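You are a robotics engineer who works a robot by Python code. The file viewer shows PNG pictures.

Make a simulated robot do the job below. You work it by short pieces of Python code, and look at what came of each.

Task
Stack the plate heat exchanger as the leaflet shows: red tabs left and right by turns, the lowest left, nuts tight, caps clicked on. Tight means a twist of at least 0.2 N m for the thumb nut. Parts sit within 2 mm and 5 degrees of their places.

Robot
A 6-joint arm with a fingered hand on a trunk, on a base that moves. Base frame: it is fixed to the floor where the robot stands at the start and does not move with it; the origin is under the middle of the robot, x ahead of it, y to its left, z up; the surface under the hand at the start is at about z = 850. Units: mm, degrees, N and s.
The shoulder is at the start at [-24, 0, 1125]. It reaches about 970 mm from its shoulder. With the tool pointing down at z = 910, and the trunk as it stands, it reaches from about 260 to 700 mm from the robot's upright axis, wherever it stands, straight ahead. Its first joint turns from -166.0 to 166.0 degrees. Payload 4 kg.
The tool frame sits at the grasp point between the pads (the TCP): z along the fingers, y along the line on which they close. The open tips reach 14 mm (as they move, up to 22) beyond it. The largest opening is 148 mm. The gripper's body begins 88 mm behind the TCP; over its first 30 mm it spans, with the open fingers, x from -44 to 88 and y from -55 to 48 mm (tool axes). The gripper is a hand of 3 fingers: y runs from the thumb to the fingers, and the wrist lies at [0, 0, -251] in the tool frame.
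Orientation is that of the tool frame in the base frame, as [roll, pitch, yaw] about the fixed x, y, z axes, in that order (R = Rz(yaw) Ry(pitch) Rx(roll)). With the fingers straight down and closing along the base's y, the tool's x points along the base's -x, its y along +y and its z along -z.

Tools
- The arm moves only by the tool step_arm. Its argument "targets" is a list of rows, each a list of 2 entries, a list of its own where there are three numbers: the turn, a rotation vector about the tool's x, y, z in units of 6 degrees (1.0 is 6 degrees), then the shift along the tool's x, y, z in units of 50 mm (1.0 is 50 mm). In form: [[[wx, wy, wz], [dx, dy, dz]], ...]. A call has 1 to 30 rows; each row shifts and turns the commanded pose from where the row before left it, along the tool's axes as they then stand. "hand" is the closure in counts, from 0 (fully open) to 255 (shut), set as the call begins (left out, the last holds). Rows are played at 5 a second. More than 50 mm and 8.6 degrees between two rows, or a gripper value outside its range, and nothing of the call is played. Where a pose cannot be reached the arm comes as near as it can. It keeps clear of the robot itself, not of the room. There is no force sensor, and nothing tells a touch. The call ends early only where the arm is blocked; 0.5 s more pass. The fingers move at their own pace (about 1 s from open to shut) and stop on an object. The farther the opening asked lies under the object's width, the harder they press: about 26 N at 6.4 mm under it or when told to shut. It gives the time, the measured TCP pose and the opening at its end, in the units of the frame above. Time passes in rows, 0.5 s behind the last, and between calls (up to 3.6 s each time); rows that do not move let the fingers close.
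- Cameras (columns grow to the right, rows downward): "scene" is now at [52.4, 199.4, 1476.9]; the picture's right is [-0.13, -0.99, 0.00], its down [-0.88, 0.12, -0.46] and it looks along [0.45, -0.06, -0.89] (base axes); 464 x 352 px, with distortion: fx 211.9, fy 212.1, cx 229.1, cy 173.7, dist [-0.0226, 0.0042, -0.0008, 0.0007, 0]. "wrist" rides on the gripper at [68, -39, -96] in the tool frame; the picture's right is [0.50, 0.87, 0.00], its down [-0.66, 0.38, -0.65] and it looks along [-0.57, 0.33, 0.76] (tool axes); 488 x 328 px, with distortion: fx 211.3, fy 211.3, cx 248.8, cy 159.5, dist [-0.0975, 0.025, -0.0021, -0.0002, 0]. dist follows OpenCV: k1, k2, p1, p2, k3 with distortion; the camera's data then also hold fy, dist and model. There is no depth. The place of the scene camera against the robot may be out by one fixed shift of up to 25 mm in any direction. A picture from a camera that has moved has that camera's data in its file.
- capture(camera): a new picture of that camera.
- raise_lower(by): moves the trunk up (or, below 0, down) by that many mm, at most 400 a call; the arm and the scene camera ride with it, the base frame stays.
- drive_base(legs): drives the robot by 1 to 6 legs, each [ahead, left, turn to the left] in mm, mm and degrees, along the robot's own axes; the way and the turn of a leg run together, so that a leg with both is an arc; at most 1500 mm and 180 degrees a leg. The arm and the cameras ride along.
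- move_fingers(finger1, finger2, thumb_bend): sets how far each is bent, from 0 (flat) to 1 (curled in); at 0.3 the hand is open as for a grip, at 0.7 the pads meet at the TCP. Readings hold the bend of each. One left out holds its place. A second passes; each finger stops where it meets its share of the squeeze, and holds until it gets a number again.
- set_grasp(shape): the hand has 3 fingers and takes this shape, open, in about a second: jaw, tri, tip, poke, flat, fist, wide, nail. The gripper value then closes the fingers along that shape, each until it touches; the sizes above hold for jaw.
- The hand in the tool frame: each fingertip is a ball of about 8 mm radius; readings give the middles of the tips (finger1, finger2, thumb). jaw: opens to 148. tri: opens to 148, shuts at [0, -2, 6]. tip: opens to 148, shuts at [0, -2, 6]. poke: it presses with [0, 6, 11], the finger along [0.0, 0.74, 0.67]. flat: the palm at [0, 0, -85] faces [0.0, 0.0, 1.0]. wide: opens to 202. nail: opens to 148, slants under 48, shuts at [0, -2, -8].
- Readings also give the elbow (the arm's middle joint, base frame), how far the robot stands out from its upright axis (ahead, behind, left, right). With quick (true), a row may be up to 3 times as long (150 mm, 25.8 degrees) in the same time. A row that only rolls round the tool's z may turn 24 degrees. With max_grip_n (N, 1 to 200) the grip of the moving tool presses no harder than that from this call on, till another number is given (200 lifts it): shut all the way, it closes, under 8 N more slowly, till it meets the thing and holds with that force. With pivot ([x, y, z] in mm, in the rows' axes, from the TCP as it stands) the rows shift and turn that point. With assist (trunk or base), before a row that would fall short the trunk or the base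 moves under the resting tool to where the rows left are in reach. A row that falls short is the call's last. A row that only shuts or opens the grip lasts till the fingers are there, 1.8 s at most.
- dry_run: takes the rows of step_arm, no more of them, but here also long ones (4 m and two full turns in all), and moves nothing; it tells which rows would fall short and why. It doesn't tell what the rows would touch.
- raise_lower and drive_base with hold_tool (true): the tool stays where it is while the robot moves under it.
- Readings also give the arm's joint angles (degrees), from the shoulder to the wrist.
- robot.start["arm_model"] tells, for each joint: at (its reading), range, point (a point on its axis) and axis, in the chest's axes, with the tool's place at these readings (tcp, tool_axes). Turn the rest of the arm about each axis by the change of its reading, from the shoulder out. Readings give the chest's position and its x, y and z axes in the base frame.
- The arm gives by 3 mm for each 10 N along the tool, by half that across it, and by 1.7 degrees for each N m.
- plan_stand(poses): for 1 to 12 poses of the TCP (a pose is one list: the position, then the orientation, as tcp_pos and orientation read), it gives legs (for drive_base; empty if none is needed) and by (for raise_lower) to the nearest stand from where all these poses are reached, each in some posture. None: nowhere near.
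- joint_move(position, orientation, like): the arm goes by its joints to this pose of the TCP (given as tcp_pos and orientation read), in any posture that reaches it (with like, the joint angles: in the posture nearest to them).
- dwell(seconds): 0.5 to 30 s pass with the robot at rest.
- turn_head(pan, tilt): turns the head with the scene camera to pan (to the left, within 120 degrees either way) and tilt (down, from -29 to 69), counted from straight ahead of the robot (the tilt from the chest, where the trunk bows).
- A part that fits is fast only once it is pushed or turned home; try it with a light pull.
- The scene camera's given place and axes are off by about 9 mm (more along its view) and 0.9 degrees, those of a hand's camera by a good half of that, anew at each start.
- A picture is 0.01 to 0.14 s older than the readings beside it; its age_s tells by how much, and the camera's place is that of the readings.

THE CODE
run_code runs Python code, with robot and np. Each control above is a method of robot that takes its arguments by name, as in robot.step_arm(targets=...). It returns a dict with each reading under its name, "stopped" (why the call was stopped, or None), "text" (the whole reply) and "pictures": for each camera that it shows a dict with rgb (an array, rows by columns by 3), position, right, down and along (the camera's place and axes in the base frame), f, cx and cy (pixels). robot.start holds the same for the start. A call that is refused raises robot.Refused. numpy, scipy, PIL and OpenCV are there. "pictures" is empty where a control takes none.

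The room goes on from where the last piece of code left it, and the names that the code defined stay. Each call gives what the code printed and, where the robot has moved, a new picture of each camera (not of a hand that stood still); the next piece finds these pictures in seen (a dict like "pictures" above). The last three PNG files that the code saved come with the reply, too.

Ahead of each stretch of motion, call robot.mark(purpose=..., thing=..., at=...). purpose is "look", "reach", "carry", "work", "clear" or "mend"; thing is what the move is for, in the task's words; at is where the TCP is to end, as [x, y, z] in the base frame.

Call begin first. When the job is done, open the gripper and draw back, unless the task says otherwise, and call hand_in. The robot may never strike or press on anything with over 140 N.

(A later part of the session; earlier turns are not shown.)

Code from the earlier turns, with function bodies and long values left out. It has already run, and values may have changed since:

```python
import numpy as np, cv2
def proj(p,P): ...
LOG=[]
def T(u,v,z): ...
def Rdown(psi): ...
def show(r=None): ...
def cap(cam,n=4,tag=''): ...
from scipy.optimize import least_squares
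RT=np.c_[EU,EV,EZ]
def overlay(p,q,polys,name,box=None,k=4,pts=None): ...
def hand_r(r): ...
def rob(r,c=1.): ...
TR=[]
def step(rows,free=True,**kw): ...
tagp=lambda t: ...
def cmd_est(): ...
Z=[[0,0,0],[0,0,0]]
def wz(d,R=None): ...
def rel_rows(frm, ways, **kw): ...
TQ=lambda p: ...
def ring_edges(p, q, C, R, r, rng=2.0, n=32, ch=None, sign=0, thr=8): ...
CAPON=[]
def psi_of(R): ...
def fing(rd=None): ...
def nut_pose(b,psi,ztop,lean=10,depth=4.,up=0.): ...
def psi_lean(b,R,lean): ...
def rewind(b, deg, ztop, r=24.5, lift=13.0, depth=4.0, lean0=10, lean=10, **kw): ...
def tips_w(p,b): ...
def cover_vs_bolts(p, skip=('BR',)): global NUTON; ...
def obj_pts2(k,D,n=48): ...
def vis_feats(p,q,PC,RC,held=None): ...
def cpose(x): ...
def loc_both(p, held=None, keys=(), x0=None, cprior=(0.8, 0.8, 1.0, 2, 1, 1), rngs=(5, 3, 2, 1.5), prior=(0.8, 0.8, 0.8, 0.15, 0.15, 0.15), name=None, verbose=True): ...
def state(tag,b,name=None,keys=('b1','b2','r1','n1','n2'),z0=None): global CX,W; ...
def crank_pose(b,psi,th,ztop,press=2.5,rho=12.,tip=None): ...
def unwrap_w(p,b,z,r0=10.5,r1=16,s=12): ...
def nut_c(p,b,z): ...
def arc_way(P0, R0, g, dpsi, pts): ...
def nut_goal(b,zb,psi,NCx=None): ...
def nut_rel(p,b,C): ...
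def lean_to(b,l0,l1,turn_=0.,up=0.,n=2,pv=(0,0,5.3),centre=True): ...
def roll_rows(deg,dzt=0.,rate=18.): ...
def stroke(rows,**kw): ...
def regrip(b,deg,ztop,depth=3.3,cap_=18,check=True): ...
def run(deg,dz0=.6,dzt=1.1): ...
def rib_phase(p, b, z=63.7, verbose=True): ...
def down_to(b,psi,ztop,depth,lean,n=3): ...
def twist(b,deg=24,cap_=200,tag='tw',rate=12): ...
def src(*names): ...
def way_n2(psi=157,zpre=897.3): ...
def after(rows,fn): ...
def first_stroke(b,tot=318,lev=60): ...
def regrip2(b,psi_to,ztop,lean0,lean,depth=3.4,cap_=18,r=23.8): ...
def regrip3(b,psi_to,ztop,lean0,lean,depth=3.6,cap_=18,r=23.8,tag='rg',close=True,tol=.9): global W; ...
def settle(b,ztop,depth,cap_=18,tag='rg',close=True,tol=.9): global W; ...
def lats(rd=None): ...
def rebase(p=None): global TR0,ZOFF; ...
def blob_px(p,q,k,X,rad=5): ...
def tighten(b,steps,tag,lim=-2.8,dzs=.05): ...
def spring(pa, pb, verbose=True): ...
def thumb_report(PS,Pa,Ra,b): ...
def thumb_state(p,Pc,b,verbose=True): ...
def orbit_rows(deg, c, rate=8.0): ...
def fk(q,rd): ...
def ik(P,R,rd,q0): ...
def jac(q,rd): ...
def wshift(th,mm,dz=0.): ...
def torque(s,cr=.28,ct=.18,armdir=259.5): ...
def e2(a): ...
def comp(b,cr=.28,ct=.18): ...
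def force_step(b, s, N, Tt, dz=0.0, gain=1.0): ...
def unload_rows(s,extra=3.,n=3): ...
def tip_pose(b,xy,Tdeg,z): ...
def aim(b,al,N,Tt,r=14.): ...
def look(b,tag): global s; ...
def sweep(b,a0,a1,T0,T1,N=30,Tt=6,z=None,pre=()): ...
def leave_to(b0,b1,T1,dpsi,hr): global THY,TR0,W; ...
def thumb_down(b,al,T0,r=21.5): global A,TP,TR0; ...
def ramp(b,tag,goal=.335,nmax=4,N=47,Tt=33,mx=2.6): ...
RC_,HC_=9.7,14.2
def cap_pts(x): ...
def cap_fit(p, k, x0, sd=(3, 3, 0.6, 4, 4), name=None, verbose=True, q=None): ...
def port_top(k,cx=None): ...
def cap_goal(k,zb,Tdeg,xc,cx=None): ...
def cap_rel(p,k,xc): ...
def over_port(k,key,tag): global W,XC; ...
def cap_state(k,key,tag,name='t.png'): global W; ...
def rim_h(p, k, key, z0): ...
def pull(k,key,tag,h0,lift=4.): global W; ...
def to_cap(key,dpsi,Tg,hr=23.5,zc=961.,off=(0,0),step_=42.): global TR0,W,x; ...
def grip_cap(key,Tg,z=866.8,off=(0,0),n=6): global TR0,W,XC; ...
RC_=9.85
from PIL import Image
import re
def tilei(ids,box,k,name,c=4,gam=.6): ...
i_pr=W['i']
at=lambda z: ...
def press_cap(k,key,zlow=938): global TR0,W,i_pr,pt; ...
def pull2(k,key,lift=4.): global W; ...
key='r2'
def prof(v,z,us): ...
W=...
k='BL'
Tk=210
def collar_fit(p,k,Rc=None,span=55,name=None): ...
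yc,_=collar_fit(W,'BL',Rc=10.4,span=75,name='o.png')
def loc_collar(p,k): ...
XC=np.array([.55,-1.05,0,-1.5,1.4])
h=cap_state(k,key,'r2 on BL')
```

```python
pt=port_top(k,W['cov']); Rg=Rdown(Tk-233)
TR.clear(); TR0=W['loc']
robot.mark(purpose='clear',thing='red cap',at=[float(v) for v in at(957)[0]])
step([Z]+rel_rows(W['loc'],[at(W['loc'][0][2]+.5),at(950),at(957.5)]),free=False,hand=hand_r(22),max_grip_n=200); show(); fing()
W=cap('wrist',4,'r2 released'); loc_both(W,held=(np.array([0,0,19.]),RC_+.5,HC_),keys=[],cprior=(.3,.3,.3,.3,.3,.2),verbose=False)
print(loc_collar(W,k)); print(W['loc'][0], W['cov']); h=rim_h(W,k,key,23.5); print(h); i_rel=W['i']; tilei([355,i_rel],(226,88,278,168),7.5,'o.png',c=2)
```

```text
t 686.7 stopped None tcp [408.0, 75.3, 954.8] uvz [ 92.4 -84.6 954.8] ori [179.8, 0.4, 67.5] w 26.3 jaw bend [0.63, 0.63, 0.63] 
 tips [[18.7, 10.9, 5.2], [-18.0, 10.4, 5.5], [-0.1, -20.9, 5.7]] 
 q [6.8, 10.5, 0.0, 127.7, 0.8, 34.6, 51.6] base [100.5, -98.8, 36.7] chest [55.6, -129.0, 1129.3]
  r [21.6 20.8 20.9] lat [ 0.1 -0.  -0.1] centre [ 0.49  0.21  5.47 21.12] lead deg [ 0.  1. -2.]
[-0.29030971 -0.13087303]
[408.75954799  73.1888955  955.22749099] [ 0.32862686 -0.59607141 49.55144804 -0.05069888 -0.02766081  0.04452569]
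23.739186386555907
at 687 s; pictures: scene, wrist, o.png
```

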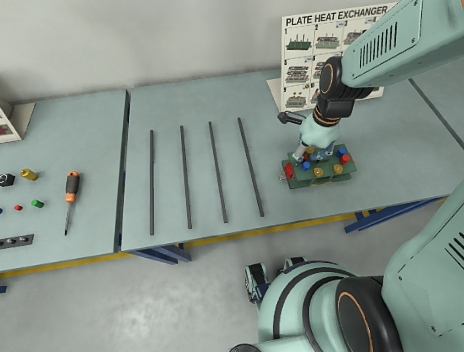

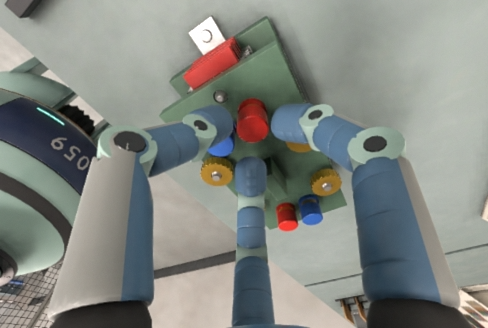

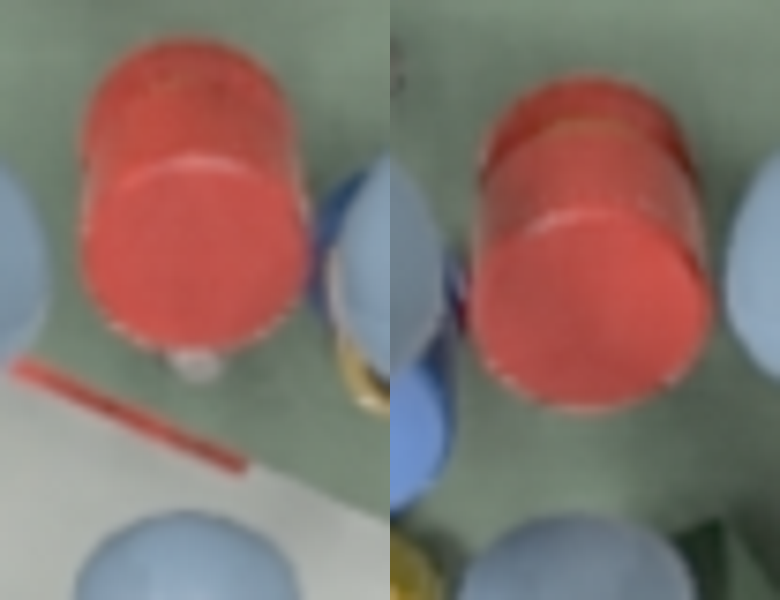

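```python
h0=press_cap(k,key); i0=W['i']; print(loc_collar(W,k),rim_h(W,k,key,h0)); tilei([i_rel,i_pr,i0],(226,88,278,168),7.5,'o.png',c=3)
```

```text
t 688.3 stopped None tcp [410.5, 74.1, 948.8] uvz [ 94.8 -83.4 948.8] ori [179.7, -0.4, 66.9] w 3.3 jaw bend [0.69, 0.67, 0.69] 
 tips [[8.2, 4.8, 7.2], [-11.1, 5.8, 5.4], [0.4, -9.0, 5.6]] 
 q [7.1, 11.3, 0.0, 127.9, 1.8, 32.8, 51.0] base [100.6, -98.8, 36.7] chest [55.9, -131.1, 1129.0]
  r [ 9.5 12.5  9. ] lat [0.1 0.5 0.4] centre [-1.66  1.27  6.07 10.47] lead deg [-10.   4.  11.]
t 689.1 stopped None tcp [410.2, 75.3, 952.8] uvz [ 93.7 -82.9 952.8] ori [179.8, -0.3, 66.9] w 3.2 jaw bend [0.69, 0.67, 0.69] 
 tips [[8.2, 4.8, 7.2], [-10.4, 6.2, 6.8], [0.4, -9.0, 5.6]] 
 q [7.2, 10.8, 0.0, 127.7, 1.8, 33.6, 51.0] base [100.5, -98.8, 36.7] chest [56.7, -128.3, 1128.8]
t 691.1 stopped None tcp [408.8, 74.2, 936.2] uvz [ 93.7 -84.7 936.2] ori [179.9, -0.2, 66.9] w 27.9 jaw bend [0.62, 0.62, 0.63] 
 tips [[19.5, 11.5, 5.1], [-19.0, 11.0, 5.4], [0.2, -23.0, 6.4]] 
 q [7.2, 12.7, 0.0, 128.4, 1.9, 31.1, 50.8] base [100.6, -98.8, 36.7] chest [57.0, -128.2, 1128.9]
  r [22.6 22.  23. ] lat [ 0.2 -0.   0.2] centre [ 0.4  -0.46  5.63 22.54] lead deg [ 2. -1. -1.]
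r2 home cap top over cover 23.79 off axis [-0.08  0.01] in tool [-0.29 -0.28 -0.24 -0.91 -1.25] | actual-cmd [0.12 0.37 1.27] read z 936.2
[-0.24889895 -0.14843704] 24.071156322453866
at 691 s; pictures: scene, wrist, t.png, o.png
```

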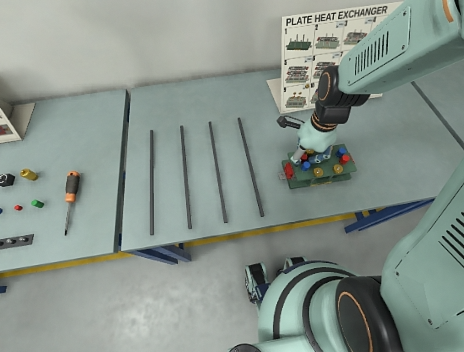

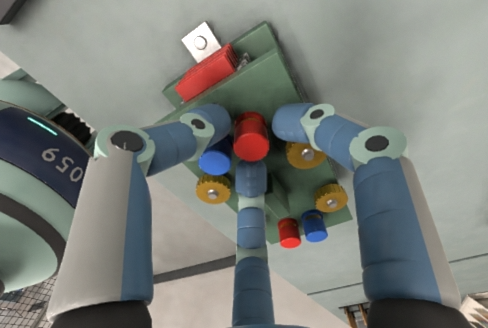

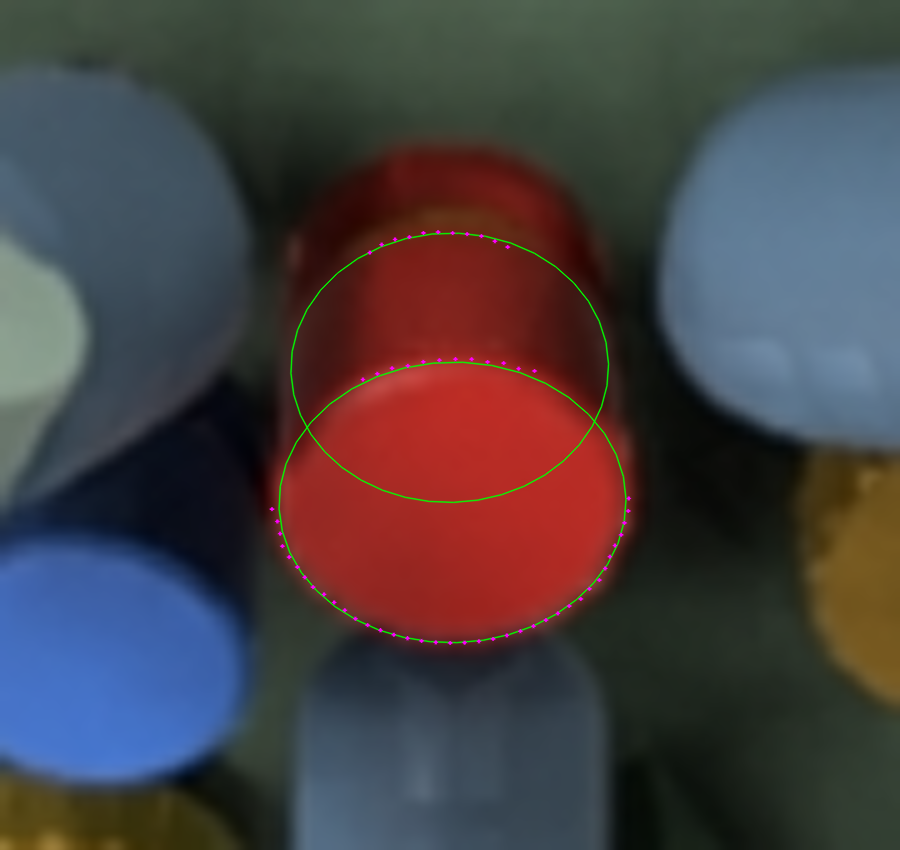

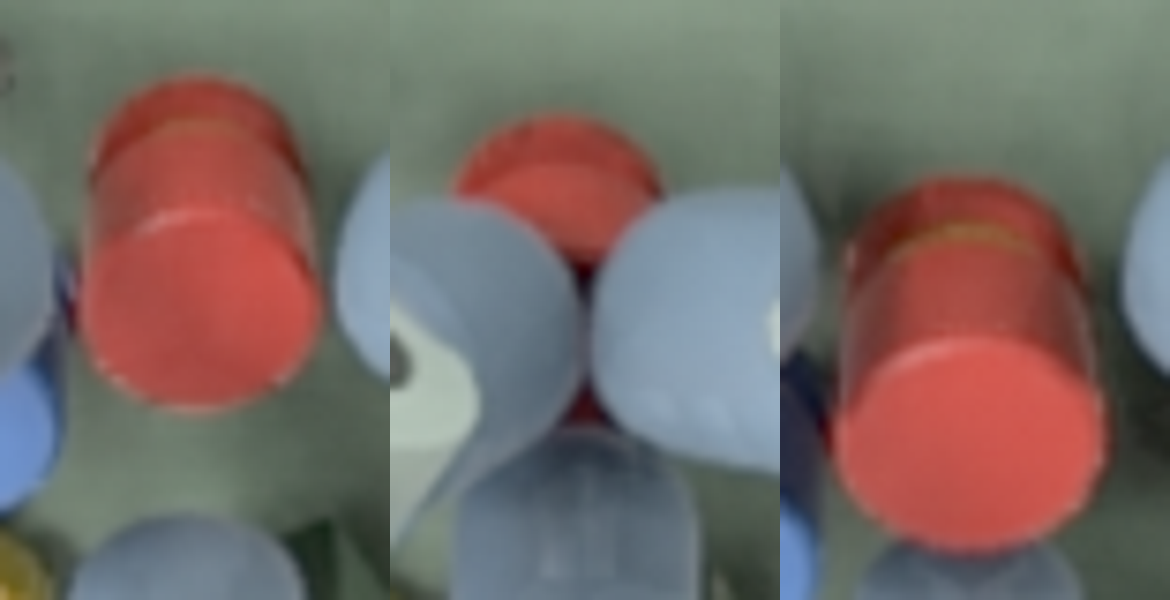

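```python
print(pull2(k,key,lift=3.5))
```

```text
r [15.7 16.8 15.6] lat [-0.2 -0.   0.2] centre [-0.59  0.42  5.37 16.04] lead deg [-3.  0.  3.]
r2 pinch cap top over cover 24.18 off axis [0.04 0.29] in tool [-0.14 -0.11 -1.09 -1.75 -0.27] | actual-cmd [0.13 0.36 0.85] read z 936.1
  r [15.7 16.8 15.6] lat [-0.2 -0.   0.2] centre [-0.59  0.42  5.37 16.04] lead deg [-3.  0.  3.]
r2 pulled cap top over cover 26.93 off axis [-0.05  0.3 ] in tool [-0.2  -0.07 -1.   -2.32  0.94] | actual-cmd [-0.08  0.6   0.16] read z 938.9
(np.float64(24.184684750458153), np.float64(26.933614964060602))
at 693 s; pictures: scene, wrist, t.png, o.png
```

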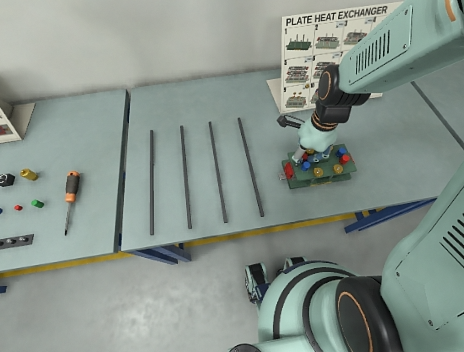

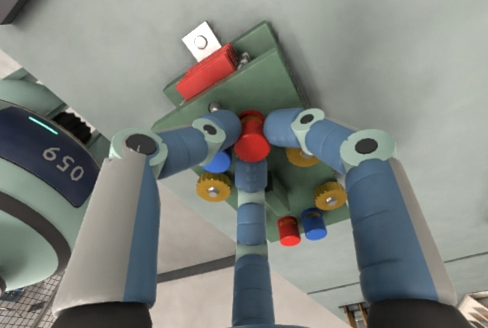

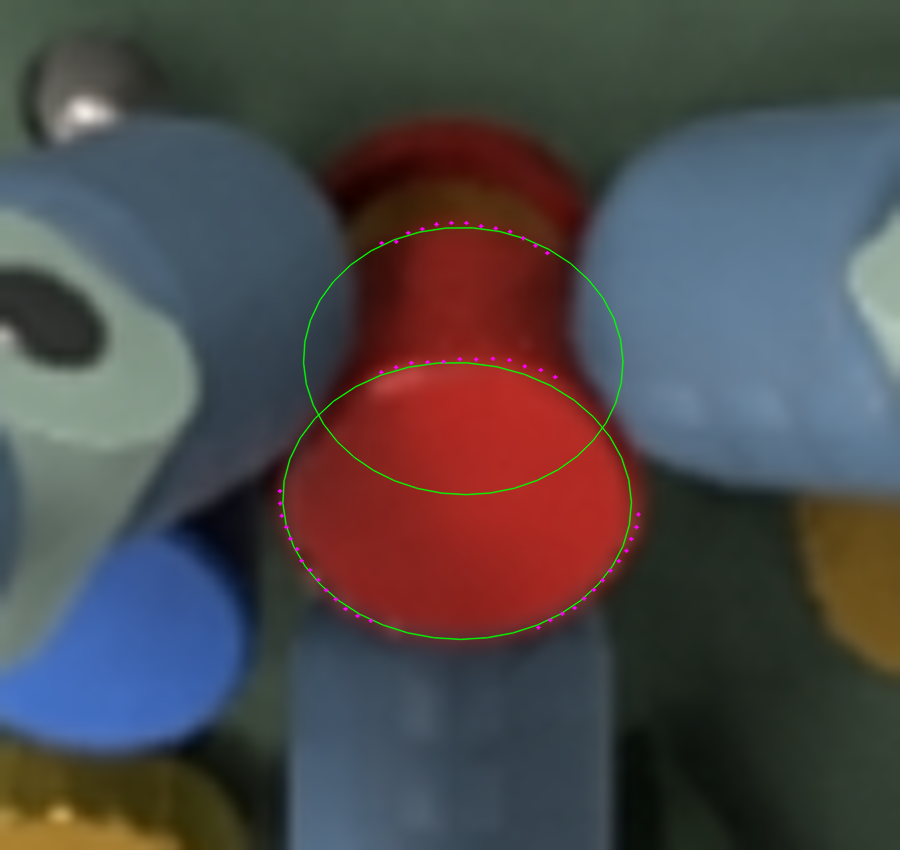

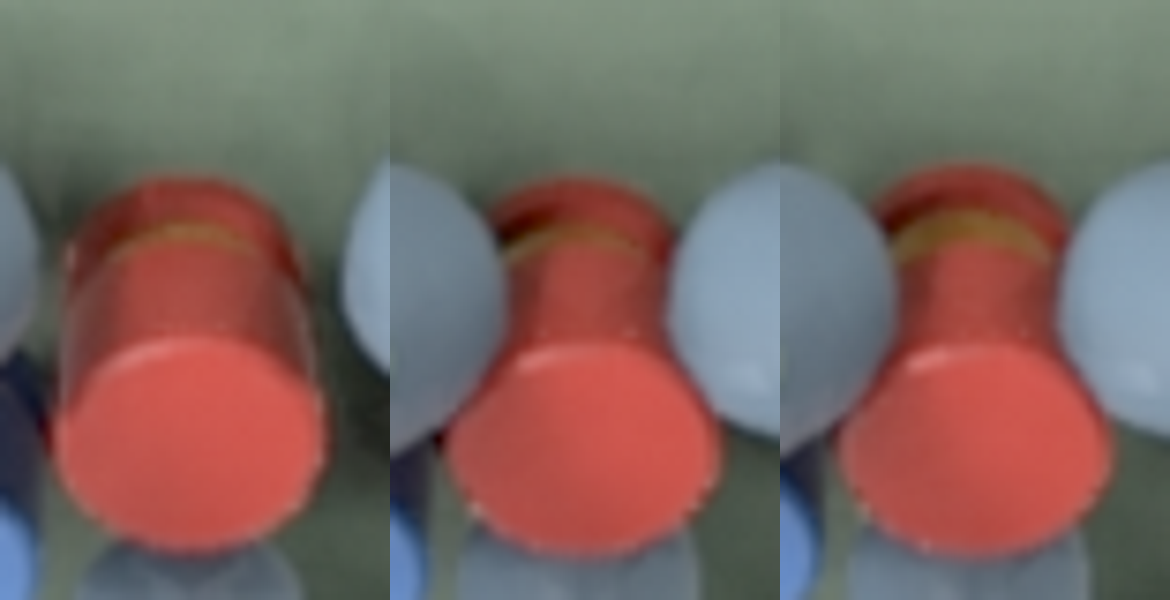

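```python
P0,R0=cmd_est()
robot.mark(purpose='mend',thing='red cap',at=[float(v) for v in P0+[0,0,10]])
step([wz(5),wz(5)],free=False); show(); fing()
XC=np.array([-.2,-.07,-1.,-2,.5]); over_port(k,key,'r2 clear BL'); print(XC); print(loc_collar(W,k)); cap_rel(W,k,XC)
```

```text
t 693.8 stopped None tcp [410.6, 75.1, 949.5] uvz [ 94.1 -82.7 949.5] ori [179.9, -0.3, 66.9] w 18.0 jaw bend [0.66, 0.65, 0.65] 
 tips [[13.7, 7.7, 4.7], [-14.2, 8.6, 6.2], [0.2, -15.6, 5.9]] 
 q [7.2, 11.0, 0.0, 128.0, 1.8, 33.1, 50.9] base [100.6, -98.8, 36.7] chest [57.0, -128.2, 1128.9]
  r [15.7 16.6 15.6] lat [-0.2 -0.3  0.2] centre [-0.5   0.37  5.6  15.98] lead deg [-3. -1.  3.]
r2 clear BL cap top in tool [ 0.19 -0.12 -1.31 -0.31  0.98] bottom [ 0.43 -0.05 12.89] 27 11 12
r2 clear BL d [ 0.1  -1.17  0.5  -0.05 -0.03 -0.03] cover [ 0.26 -0.47 49.46 -0.    0.01  0.01] sd [0.34 0.33 0.37 0.38 0.26 0.18] top at bolts {'BR': 49.5, 'FL': 49.5, 'FR': 49.5, 'BL': 49.5} 23 12 []
cap rim from port mouth (u,v,z) [-0.29  1.01  3.22] tilt [-0.2  1.3] top over cover 37.4
[ 0.19164506 -0.1230725  -1.30988579 -0.30513288  0.97804176]
[-0.28910562  0.01120938]
cap rim from port mouth (u,v,z) [0.   1.   3.22] tilt [-0.2  1.3] top over cover 37.4
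at 694 s; pictures: scene, wrist, t.png, o.png
```

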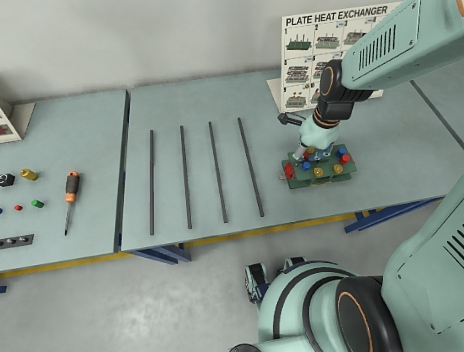

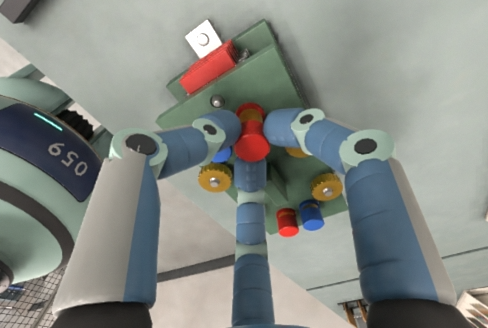

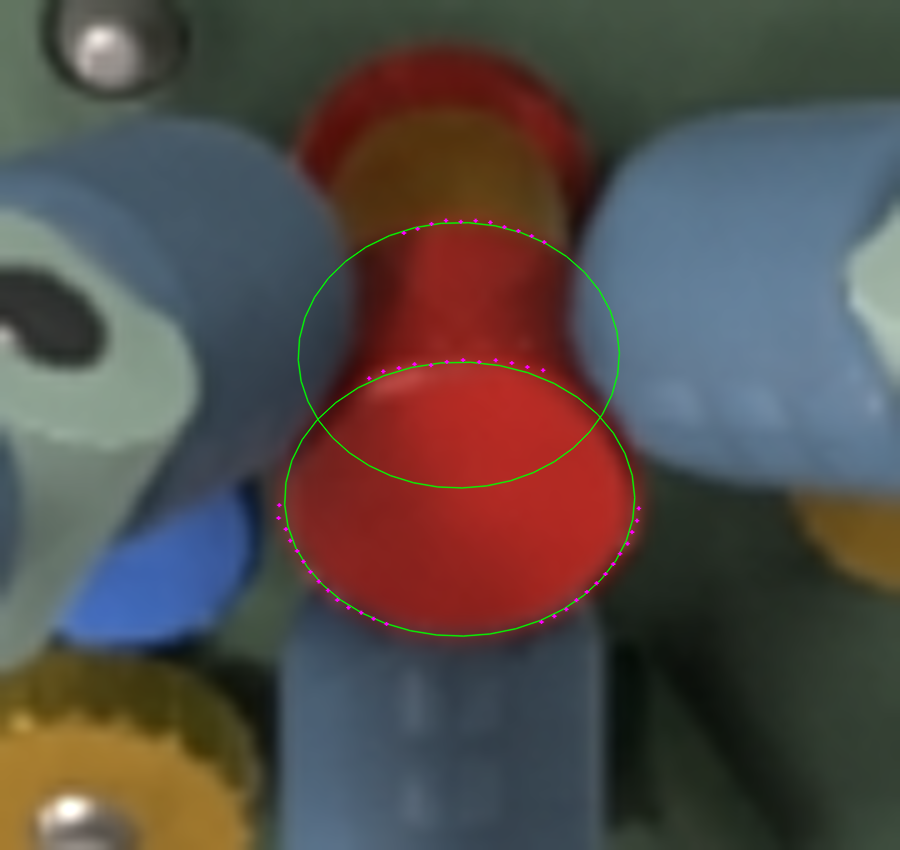

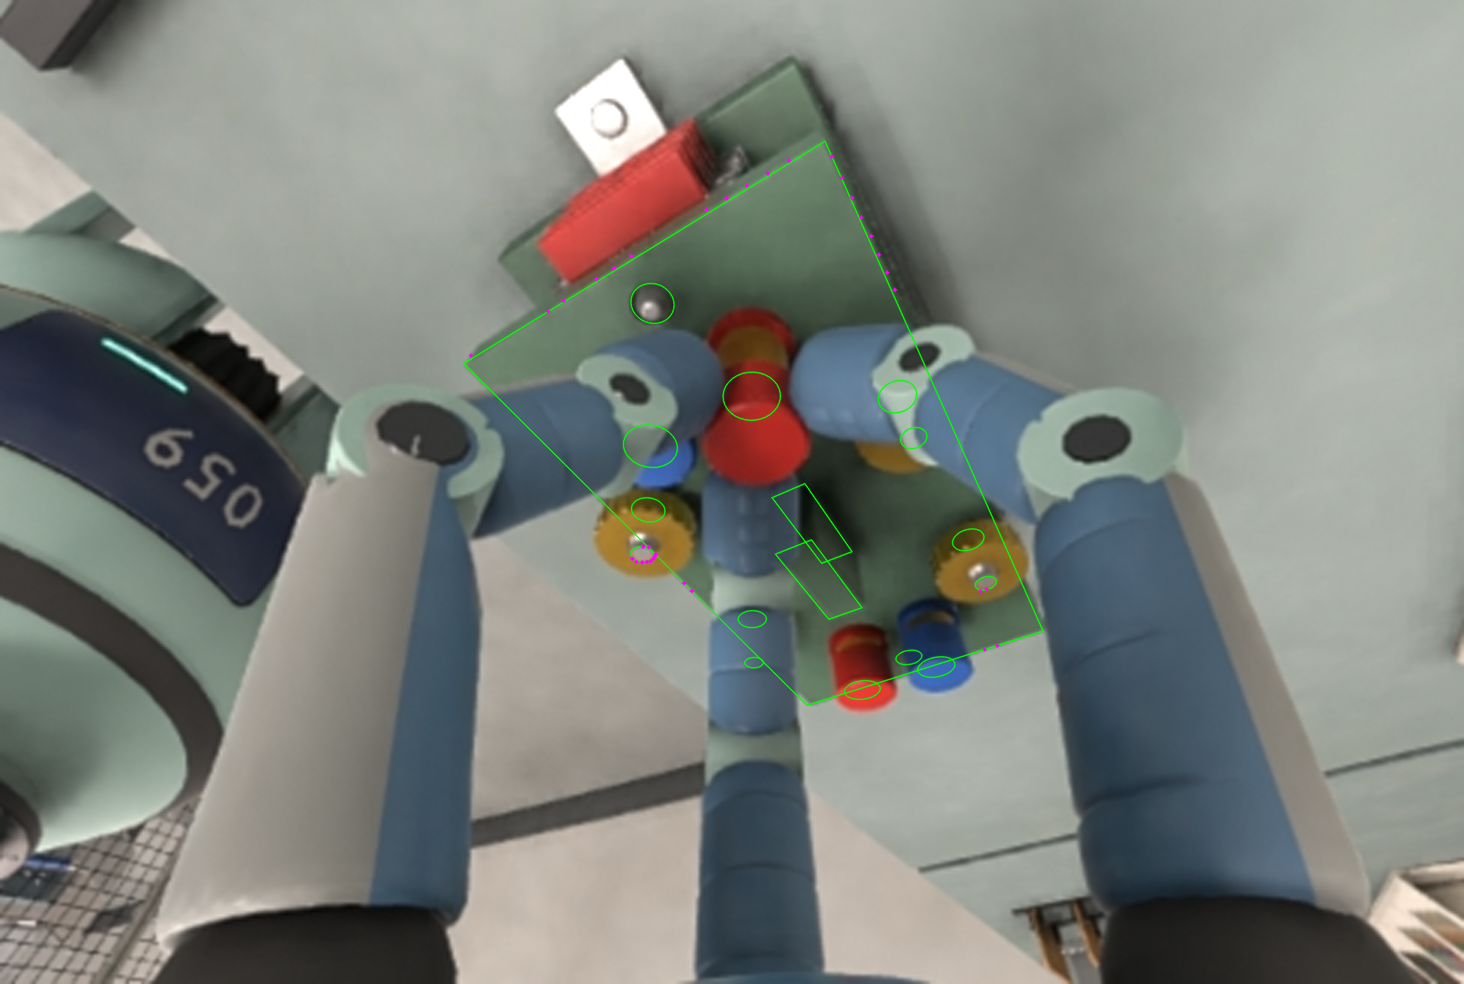

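```python
TR.clear(); TR0=W['loc']; bias=RT@[0,.5,0]
ws=[cap_goal(k,zb,Tk,XC,W['cov']) for zb in (2,-1,-5,-8)]; ws=[(P+bias,R) for P,R in ws]
robot.mark(purpose='mend',thing='red cap',at=[float(v) for v in ws[-1][0]])
step(rel_rows(W['loc'],ws),free=False); show(); fing()
h=cap_state(k,key,'r2 on BL 2'); print(loc_collar(W,k), rim_h(W,k,key,h))
```

```text
t 694.8 stopped None tcp [410.1, 74.8, 938.3] uvz [ 94.  -83.3 938.3] ori [-179.8, 0.1, 66.9] w 18.0 jaw bend [0.66, 0.65, 0.65] 
 tips [[13.7, 7.7, 4.7], [-14.2, 8.6, 6.2], [0.2, -15.6, 5.9]] 
 q [7.2, 12.7, 0.0, 128.1, 1.9, 31.9, 50.9] base [100.6, -98.8, 36.7] chest [57.1, -128.1, 1128.9]
  r [15.7 16.6 15.6] lat [-0.2 -0.3  0.2] centre [-0.5   0.37  5.6  15.98] lead deg [-3. -1.  3.]
r2 on BL 2 cap top over cover 26.10 off axis [-0.13  0.  ] in tool [ 0.24 -0.06 -1.31  0.54  0.24] | actual-cmd [-0.13 -0.53  0.01] read z 938.3
[-0.41897818 -0.15857245] 26.25698418272742
at 695 s; pictures: scene, wrist, t.png
```

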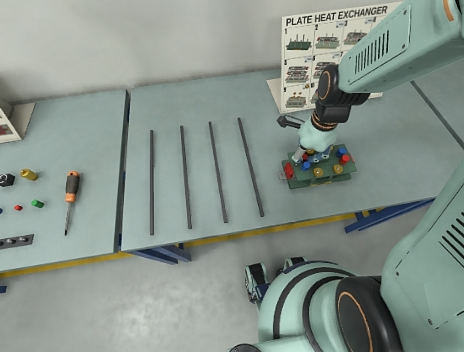

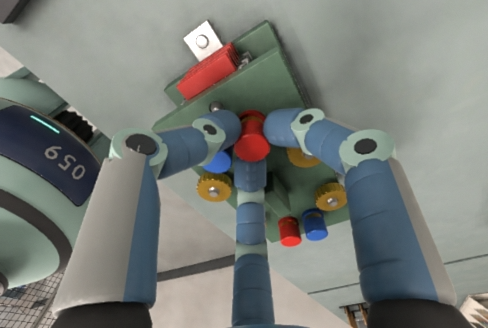

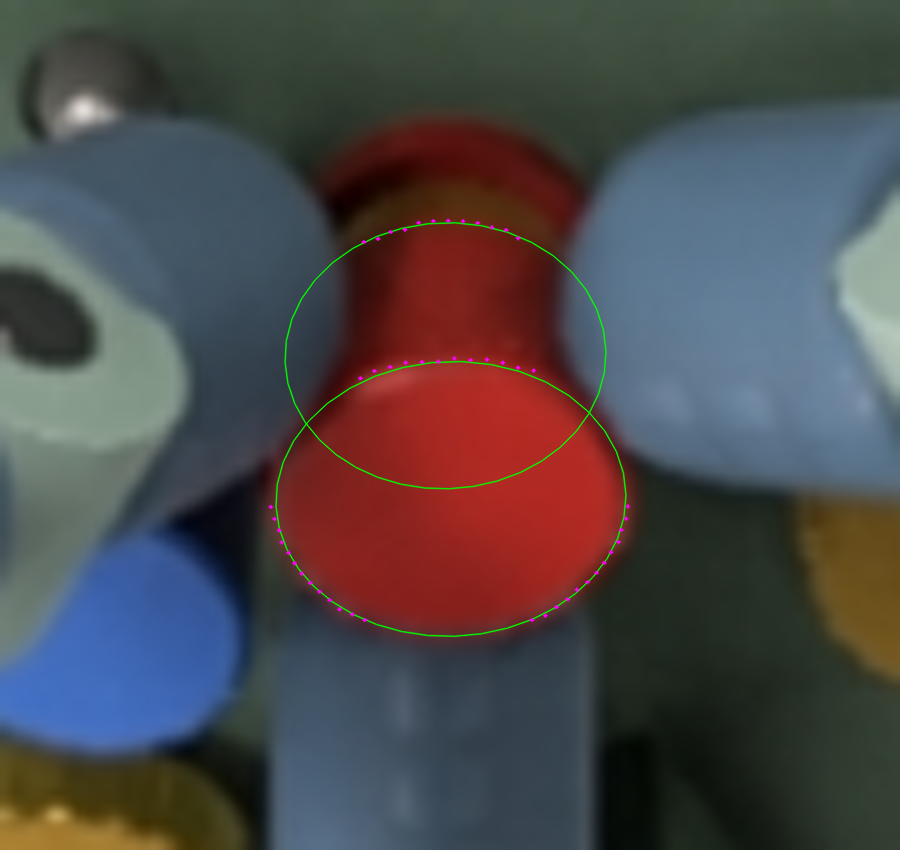

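```python
pt=port_top(k,W['cov']); TR.clear(); TR0=W['loc']
robot.mark(purpose='clear',thing='red cap',at=[float(v) for v in at(956)[0]])
step([Z]+rel_rows(W['loc'],[at(W['loc'][0][2]+.5),at(948),at(956.5)]),free=False,hand=hand_r(22),max_grip_n=200); show(); fing()
def look_cap(tag,zc=18.):
    global W
    W=cap('wrist',4,tag); loc_both(W,held=(np.array([0,0,zc]),RC_+.5,HC_),keys=[],cprior=(.3,.3,.3,.3,.3,.2),verbose=False)
    y=loc_collar(W,k); h=rim_h(W,k,key,23.5); print(tag,y.round(2),'hand',(RT.T@(W['loc'][0]-port_top(k,W['cov']))).round(2),W['loc'][0][2].round(1),'cap top %.2f'%h); return h
h=look_cap('r2 released 2'); i_rel=W['i']
if 22<h<25.2:
    pt=port_top(k,W['cov']); TR.clear(); TR0=W['loc']
    robot.mark(purpose='work',thing='red cap',at=[float(v) for v in at(934)[0]])
    step(rel_rows(W['loc'],[at(z) for z in (955,954.5,952,947,942,938,934)]),free=False,hand=hand_r(9),max_grip_n=200); show(); fing()
    W=cap('wrist',4,'r2 pressed 2'); i_pr=W['i']
    step(rel_rows(at(934),[at(945),at(953.5)]),free=False); show()
    step([Z,Z],free=False,hand=hand_r(22.5)); show(); fing()
    h=look_cap('r2 after 2'); tilei([i_rel,i_pr,W['i']],(226,88,278,168),7.5,'o.png',c=3)
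```

```text
t 696.6 stopped None tcp [409.3, 75.0, 956.3] uvz [ 93.4 -83.8 956.3] ori [-179.8, 0.0, 66.9] w 26.1 jaw bend [0.63, 0.63, 0.63] 
 tips [[18.2, 10.5, 5.8], [-18.2, 11.1, 6.3], [-0.2, -21.4, 5.8]] 
 q [7.2, 10.3, 0.0, 127.6, 1.8, 34.7, 51.0] base [100.6, -98.8, 36.7] chest [57.0, -128.2, 1128.9]
  r [21.  21.3 21.4] lat [-0.  -0.5 -0.2] centre [-0.18 -0.15  5.97 21.25] lead deg [ 0. -2. -0.]
r2 released 2 [-0.41 -0.1 ] hand [-0.01 -0.73 22.65] 956.4 cap top 23.80
t 698.2 stopped None tcp [409.4, 73.9, 950.1] uvz [ 94.3 -84.4 950.1] ori [179.7, -0.4, 67.3] w 4.5 jaw bend [0.68, 0.68, 0.69] 
 tips [[8.5, 4.7, 7.0], [-10.0, 5.3, 6.2], [0.8, -8.6, 5.9]] 
 q [7.1, 11.3, 0.0, 127.9, 1.7, 32.9, 50.6] base [100.5, -98.8, 36.7] chest [55.1, -130.9, 1129.1]
  r [ 9.7 11.3  8.6] lat [-0.2  0.4  0.8] centre [-0.87  1.25  6.37  9.99] lead deg [-10.   6.  10.]
t 699.1 stopped None tcp [409.7, 74.7, 955.2] uvz [ 93.9 -83.6 955.2] ori [179.9, -0.2, 67.5] w 1.5 jaw bend [0.7, 0.7, 0.7] 
 tips [[5.8, 4.4, 5.3], [-7.0, 4.0, 4.4], [-0.4, -5.5, 4.5]] 
 q [7.2, 10.4, 0.0, 127.8, 1.8, 34.0, 50.4] base [100.5, -98.8, 36.7] chest [55.6, -130.4, 1128.8]
t 700.2 stopped None tcp [409.8, 74.8, 955.2] uvz [ 93.9 -83.5 955.2] ori [179.9, -0.2, 67.5] w 27.4 jaw bend [0.63, 0.63, 0.63] 
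 tips [[18.5, 11.1, 6.3], [-18.8, 11.2, 6.6], [-0.3, -22.9, 5.5]] 
 q [7.2, 10.4, 0.0, 127.8, 1.8, 34.0, 50.4] base [100.6, -98.8, 36.7] chest [55.8, -130.3, 1129.0]
  r [21.6 21.9 22.9] lat [ 0.4 -0.3 -0.3] centre [-0.18 -0.77  6.13 22.13] lead deg [ 2. -3. -0.]
r2 after 2 [-0.67 -0.25] hand [ 0.44  1.04 21.52] 955.3 cap top 22.59
at 700 s; pictures: scene, wrist, o.png
```

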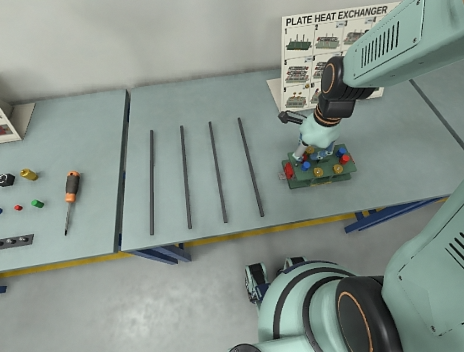

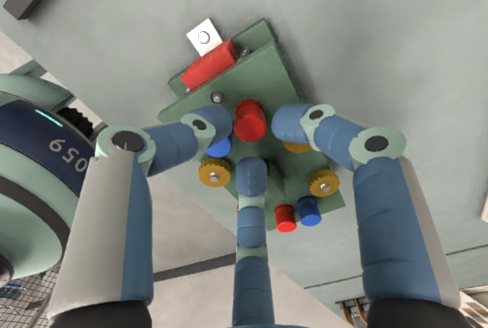

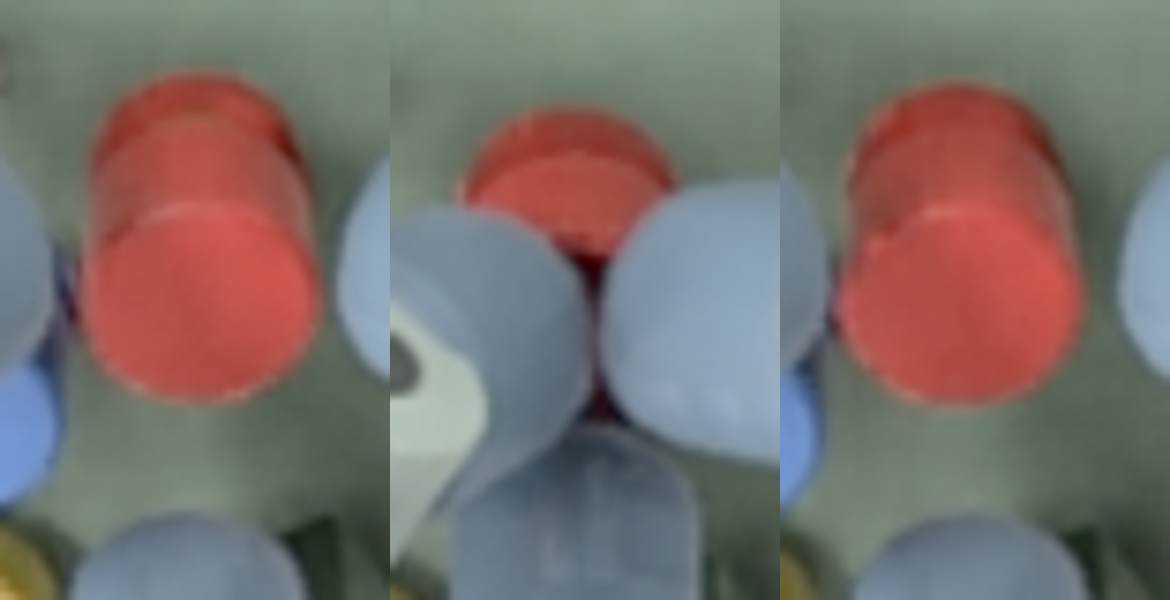

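```python
pt=port_top(k,W['cov']); TR.clear(); TR0=W['loc']
robot.mark(purpose='work',thing='red cap',at=[float(v) for v in at(935.5)[0]])
step(rel_rows(W['loc'],[at(z) for z in (947,940,935.5)]),free=False); show(); fing()
h0=cap_state(k,key,'r2 home 2'); i0=W['i']
print(pull2(k,key,lift=3.5))
```

```text
t 701.2 stopped None tcp [409.6, 73.7, 934.4] uvz [ 94.6 -84.3 934.4] ori [179.8, -0.2, 66.9] w 27.6 jaw bend [0.63, 0.63, 0.63] 
 tips [[18.5, 11.1, 6.3], [-18.8, 11.2, 6.6], [-0.3, -22.9, 5.5]] 
 q [7.2, 13.1, 0.0, 128.7, 2.0, 30.5, 50.8] base [100.6, -98.8, 36.7] chest [55.9, -130.3, 1129.0]
  r [21.6 21.9 22.9] lat [ 0.4 -0.3 -0.3] centre [-0.18 -0.77  6.13 22.13] lead deg [ 2. -3. -0.]
r2 home 2 cap top over cover 22.40 off axis [-0.1   0.11] in tool [ 0.14 -0.06 -2.04 -0.48 -1.28] | actual-cmd [ 0.02 -0.04 -1.41] read z 934.4
  r [17.8 16.  15.9] lat [0.4 0.1 0.3] centre [ 1.    0.66  5.6  16.57] lead deg [ 1.  4. -2.]
r2 pinch cap top over cover 22.15 off axis [0.02 0.16] in tool [ 0.49  0.05 -1.99 -0.94 -1.99] | actual-cmd [ 0.23 -0.25 -1.57] read z 934.3
  r [17.2 16.  15.9] lat [0.4 0.1 0.3] centre [ 0.68  0.46  5.73 16.37] lead deg [ 1.  3. -1.]
r2 pulled cap top over cover 22.32 off axis [-0.11  0.19] in tool [ 0.55  0.42  0.73 -1.01 -1.85] | actual-cmd [-0.19 -0.32 -2.15] read z 937.4
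(np.float64(22.147968927635652), np.float64(22.324523044152343))
at 703 s; pictures: scene, wrist, t.png, o.png
```

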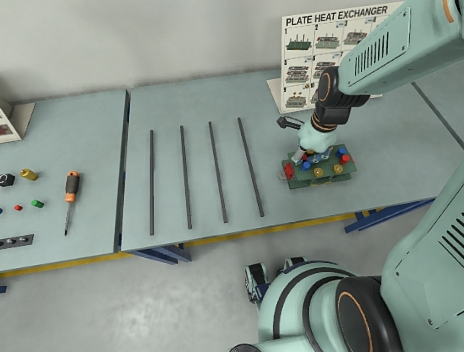

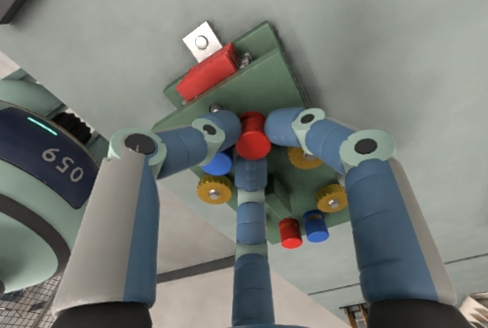

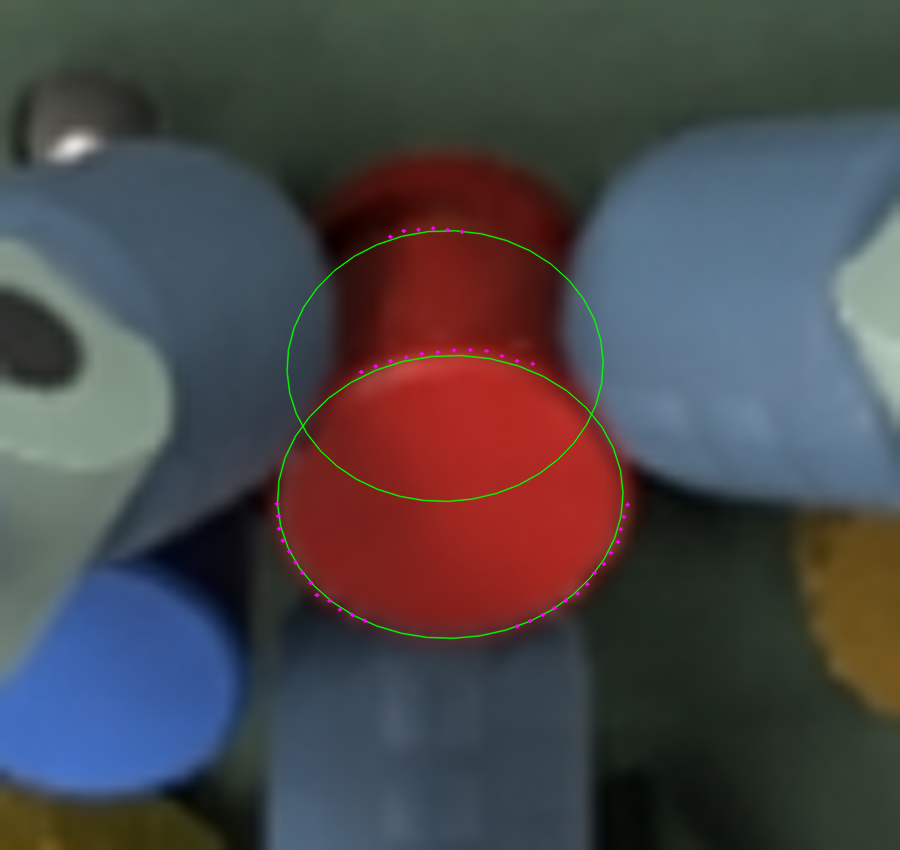

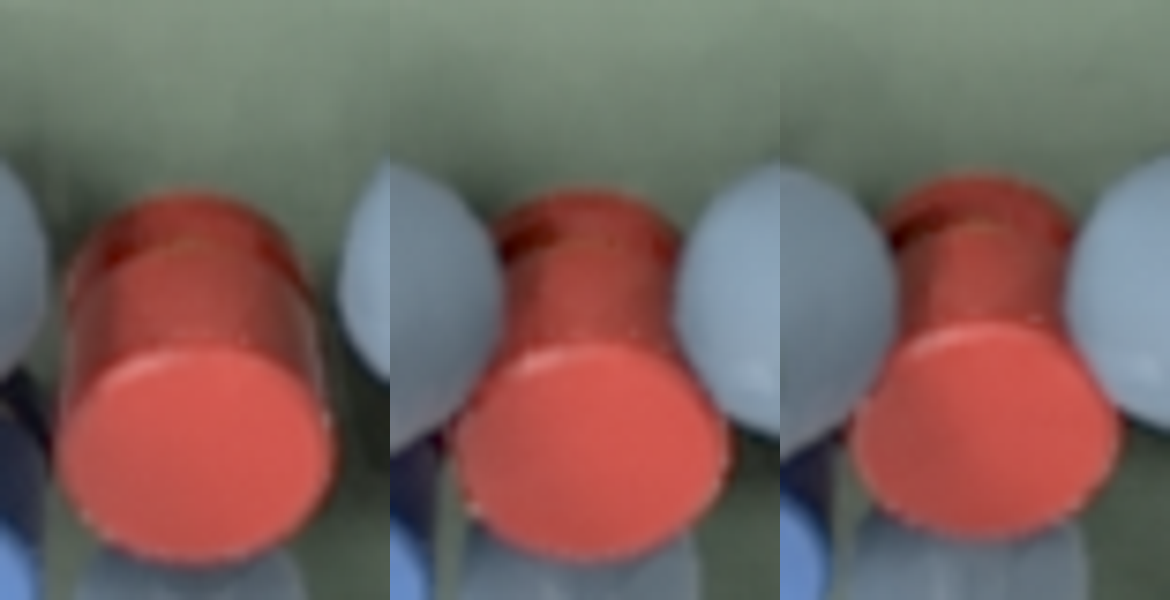

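```python
for tg in ('r1 over FR','r1 free','b2 over BR','b2 after 2','b1 over FL','b1 released','b1 pulled','r2 released 2','r2 after 2','r2 pulled'):
    p=tagp(tg); out=[]
    for kk in ('FL','FR','BL','BR'):
        try: 
            r=rib_phase(p,kk); out.append((kk,np.round(r,1).tolist() if r is not None else None))
        except Exception as e: out.append((kk,type(e).__name__))
    print(tg,out)
```

```text
r1 over FR rib phase 0.0 quality 0.00 span 0
r1 over FR rib phase 17.1 quality 0.87 span 90
r1 over FR rib phase 7.3 quality 0.93 span 90
r1 over FR rib phase 4.8 quality 0.93 span 72
r1 over FR [('FL', 0.0), ('FR', 17.1), ('BL', 7.3), ('BR', 4.8)]
r1 free rib phase 0.0 quality 0.00 span 0
r1 free rib phase 17.0 quality 0.86 span 90
r1 free rib phase 6.9 quality 0.93 span 90
r1 free rib phase 4.7 quality 0.91 span 55
r1 free [('FL', 0.0), ('FR', 17.0), ('BL', 6.9), ('BR', 4.7)]
b2 over BR rib phase 3.8 quality 0.86 span 90
b2 over BR rib phase 17.3 quality 0.86 span 90
b2 over BR rib phase 0.0 quality 0.00 span 0
b2 over BR rib phase 6.0 quality 0.84 span 90
b2 over BR [('FL', 3.8), ('FR', 17.3), ('BL', 0.0), ('BR', 6.0)]
b2 after 2 rib phase 4.5 quality 0.91 span 90
b2 after 2 rib phase 17.7 quality 0.85 span 82
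b2 after 2 rib phase 0.0 quality 0.00 span 0
b2 after 2 rib phase 5.6 quality 0.86 span 90
b2 after 2 [('FL', 4.5), ('FR', 17.7), ('BL', 0.0), ('BR', 5.6)]
b1 over FL rib phase 1.2 quality 0.93 span 8
b1 over FL rib phase 0.0 quality 0.00 span 0
b1 over FL rib phase 8.2 quality 0.58 span 90
b1 over FL rib phase 5.1 quality 0.75 span 90
b1 over FL [('FL', 1.2), ('FR', 0.0), ('BL', 8.2), ('BR', 5.1)]
b1 released rib phase 2.5 quality 0.76 span 13
b1 released rib phase 0.0 quality 0.00 span 0
b1 released rib phase 9.9 quality 0.32 span 90
b1 released rib phase 5.3 quality 0.74 span 90
b1 released [('FL', 2.5), ('FR', 0.0), ('BL', 9.9), ('BR', 5.3)]
b1 pulled rib phase 3.3 quality 0.85 span 81
b1 pulled rib phase 0.0 quality 0.00 span 0
b1 pulled rib phase 7.0 quality 0.43 span 90
b1 pulled rib phase 5.6 quality 0.75 span 90
b1 pulled [('FL', 3.3), ('FR', 0.0), ('BL', 7.0), ('BR', 5.6)]
r2 released 2 rib phase 4.5 quality 0.80 span 90
r2 released 2 rib phase 0.0 quality 0.00 span 0
r2 released 2 rib phase 0.0 quality 0.00 span 0
r2 released 2 rib phase 5.2 quality 0.86 span 90
r2 released 2 [('FL', 4.5), ('FR', 0.0), ('BL', 0.0), ('BR', 5.2)]
r2 after 2 rib phase 3.8 quality 0.94 span 90
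r2 after 2 rib phase 0.0 quality 0.00 span 0
r2 after 2 rib phase 0.0 quality 0.00 span 0
r2 after 2 rib phase 5.4 quality 0.80 span 90
r2 after 2 [('FL', 3.8), ('FR', 0.0), ('BL', 0.0), ('BR', 5.4)]
r2 pulled rib phase 4.6 quality 0.92 span 90
r2 pulled rib phase 0.0 quality 0.00 span 0
r2 pulled rib phase 7.8 quality 0.31 span 2
r2 pulled rib phase 5.7 quality 0.83 span 90
r2 pulled [('FL', 4.6), ('FR', 0.0), ('BL', 7.8), ('BR', 5.7)]
at 703 s; pictures: none, as the robot has not moved
```

```python
import io,contextlib
def rp(p,b):
    s=io.StringIO()
    try:
        with contextlib.redirect_stdout(s): rib_phase(p,b)
    except Exception as e: return '   err   '
    m=re.search(r'phase (\S+) quality (\S+) span (\d+)',s.getvalue()); ph,qu,sp=float(m[1]),float(m[2]),int(m[3])
    return '%4.1f(%.1f)'%(ph,qu) if sp>45 and qu>.55 else '    -    '
for p in LOG:
    if p['i']>=305 and p['i']<=352 and p['cam']=='wrist' and 'd3' in p:
        print(p['i'],'%-16s'%p['tag'],p['rd']['time_s'],' '.join(b+' '+rp(p,b) for b in ('FL','FR','BL','BR')))
```

```text
305 BL ts0           544.9 FL     -     FR 17.6(0.8) BL     -     BR 11.6(0.7)
306 BL ts1           545.8 FL     -     FR 17.2(0.9) BL     -     BR     -    
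307 BL ts2           546.3 FL     -     FR 17.2(0.8) BL     -     BR     -    
308 BL unl           547.4 FL  4.7(0.8) FR 17.0(0.7) BL     -     BR 12.3(0.7)
309 above BR         550.5 FL     -     FR 17.9(0.9) BL  7.1(0.9) BR 13.0(0.9)
code166:5: RuntimeWarning: invalid value encountered in divide
  a=np.arange(n)*2*np.pi/n; E=np.c_[np.cos(a),np.sin(a),0*a]@R.T; uv=proj(q,C+E*r); t=proj(q,C+(E+.02*np.cross(R[:,2],E))*r)-uv; t/=np.linalg.norm(t,axis=1,keepdims=True)
310 BR A             551.3 FL     -     FR 17.7(0.9) BL  7.2(0.9) BR 13.0(0.9)
311 BR p1a           554.1 FL     -     FR 17.7(0.9) BL  7.2(0.9) BR  7.5(0.9)
312 BR p1b           555.0 FL     -     FR 17.6(0.9) BL     -     BR 16.4(0.9)
313 BR p1c           555.9 FL  5.8(0.9) FR     -     BL     -     BR  8.5(0.8)
code227:8: RuntimeWarning: invalid value encountered in log
  y=np.log(y+10); w=gaussian_filter(ok*1.,8)>.97; y=(y-gaussian_filter(y*w,36)/(gaussian_filter(w*1.,36)+1e-6))*w
314 BR p1d           556.7 FL  4.8(0.8) FR     -     BL     -     BR  1.3(0.8)
315 BR p1e           557.5 FL  4.0(0.7) FR     -     BL  7.8(0.9) BR 15.8(0.7)
316 BR p1f           558.3 FL     -     FR     -     BL  7.3(0.8) BR 10.2(0.6)
317 BR p1g           558.8 FL     -     FR     -     BL  7.9(0.8) BR     -    
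318 BR r0            559.2 FL  3.8(0.6) FR     -     BL  7.9(0.8) BR  9.3(0.6)
319 BR r1            560.1 FL     -     FR     -     BL  7.5(0.6) BR     -    
320 BR r2            561.0 FL     -     FR     -     BL  7.7(0.9) BR     -    
321 above FR         565.3 FL     -     FR 17.2(0.9) BL  7.4(0.8) BR     -    
322 FR A             566.3 FL     -     FR 16.9(0.9) BL  7.3(0.8) BR     -    
323 FR p1a           568.9 FL     -     FR 15.8(0.8) BL  7.5(0.9) BR  5.0(0.9)
324 FR p1b           570.0 FL     -     FR 16.6(0.7) BL     -     BR  5.0(0.9)
325 FR p1c           571.1 FL  2.3(0.6) FR 14.4(0.6) BL     -     BR  5.1(0.9)
326 FR p1d           572.0 FL     -     FR 15.3(0.7) BL     -     BR  5.4(0.9)
327 FR r0            572.9 FL     -     FR     -     BL     -     BR  4.8(0.9)
328 FR s0            573.8 FL     -     FR  2.0(0.8) BL     -     BR  5.2(0.9)
329 FR s1            574.6 FL  5.1(0.7) FR  2.3(0.8) BL     -     BR  4.7(0.9)
330 FR s2            575.2 FL     -     FR  1.5(0.9) BL     -     BR  5.3(0.9)
331 FR s3            576.6 FL  3.4(0.8) FR 10.9(0.6) BL  6.8(0.8) BR  4.9(0.9)
332 above FL         580.3 FL  3.6(0.8) FR 17.6(0.9) BL  6.8(0.9) BR     -    
333 FL A             581.1 FL  3.7(0.9) FR 17.7(0.9) BL  6.8(0.9) BR     -    
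334 FL p1a           583.9 FL  3.8(0.8) FR 17.8(0.9) BL  7.0(0.9) BR     -    
335 FL p1b           584.7 FL 14.6(0.7) FR 17.4(0.9) BL  7.2(0.9) BR     -    
336 FL p1c           585.5 FL  8.3(0.7) FR  0.4(0.9) BL  7.3(0.9) BR     -    
337 FL p1d           586.2 FL  2.3(0.9) FR 18.0(0.8) BL  6.8(0.9) BR     -    
338 FL r0            586.7 FL 16.8(0.9) FR 17.6(0.9) BL  7.4(0.9) BR     -    
339 FL r1            587.3 FL 15.9(0.8) FR 17.2(0.9) BL  7.4(0.9) BR     -    
340 FL r2            588.0 FL 11.8(0.9) FR 16.9(0.8) BL  7.4(0.9) BR     -    
341 FL r3            588.8 FL     -     FR 17.0(0.9) BL  7.2(0.9) BR     -    
342 FL r4            589.5 FL     -     FR 16.9(0.9) BL  7.1(0.9) BR     -    
343 FL A2            592.3 FL  6.9(0.8) FR  0.1(0.9) BL  7.3(0.9) BR     -    
344 FL p2a           595.6 FL  7.3(0.7) FR 17.7(0.9) BL  7.2(0.9) BR     -    
345 FL s0            596.2 FL  6.7(0.7) FR 17.9(0.9) BL  7.1(0.9) BR     -    
346 FL s1            596.8 FL  5.9(0.8) FR 17.6(0.8) BL  7.1(0.9) BR     -    
347 FL s2            597.4 FL  5.9(0.6) FR 17.5(0.9) BL  7.3(0.9) BR     -    
348 FL s3            598.1 FL  5.7(0.8) FR 17.5(0.8) BL  7.1(0.9) BR     -    
351 r1 over FR       609.8 FL     -     FR 17.1(0.9) BL  7.3(0.9) BR  4.8(0.9)
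352 r1 on FR         611.3 FL     -     FR 17.4(0.8) BL  7.4(0.9) BR  5.1(0.9)
at 703 s; pictures: none, as the robot has not moved
```

```python
TR.clear(); TR0=W['loc']; P0,R0=W['loc']
goal=T(35,-65,1040)
r1_=rel_rows((P0,R0),[(P0+[0,0,z],R0) for z in (0.5,8,22,38)])
P1=P0+[0,0,38]
r2_=rel_rows((P1,R0),[(P1+np.r_[(goal-P1)[:2]*a,(goal-P1)[2]*b],R0) for a,b in ((.08,.3),(.35,.6),(.7,.85),(1,1))])
d=robot.dry_run(targets=r1_+r2_)['text']; print(d[:80])
if d.startswith('every'):
    robot.mark(purpose='clear',thing='plate heat exchanger',at=[float(v) for v in goal])
    step([Z]+r1_,free=False,hand=hand_r(23),max_grip_n=200)
    step(r2_,hand=0); show()
    W=cap('wrist',6,'final'); S=cap('scene',6,'final scene')
    Image.fromarray(W['rgb']).resize((488*3,328*3),Image.BICUBIC).save('o.png')
    Image.fromarray(S['rgb']).crop((255,0,425,215)).resize((170*6,215*6),Image.BICUBIC).save('t.png')
```

```text
every row is in reach
fingertips at the last pose, as now bent (base frame): [[4
t 706.7 stopped None tcp [389.1, 136.0, 1040.5] uvz [  32.5  -63.2 1040.5] ori [-180.0, 0.1, 66.9] w 147.9 jaw bend [0.3, 0.3, 0.3] 
 tips [[70.6, 40.8, 5.9], [-70.6, 40.3, 6.3], [-0.1, -83.0, 6.8]] 
 q [-2.5, 3.4, 0.0, 119.4, -0.5, 49.7, 62.4] base [100.6, -98.8, 36.7] chest [55.9, -130.2, 1129.0]
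at 707 s; pictures: scene, wrist, o.png, t.png
```

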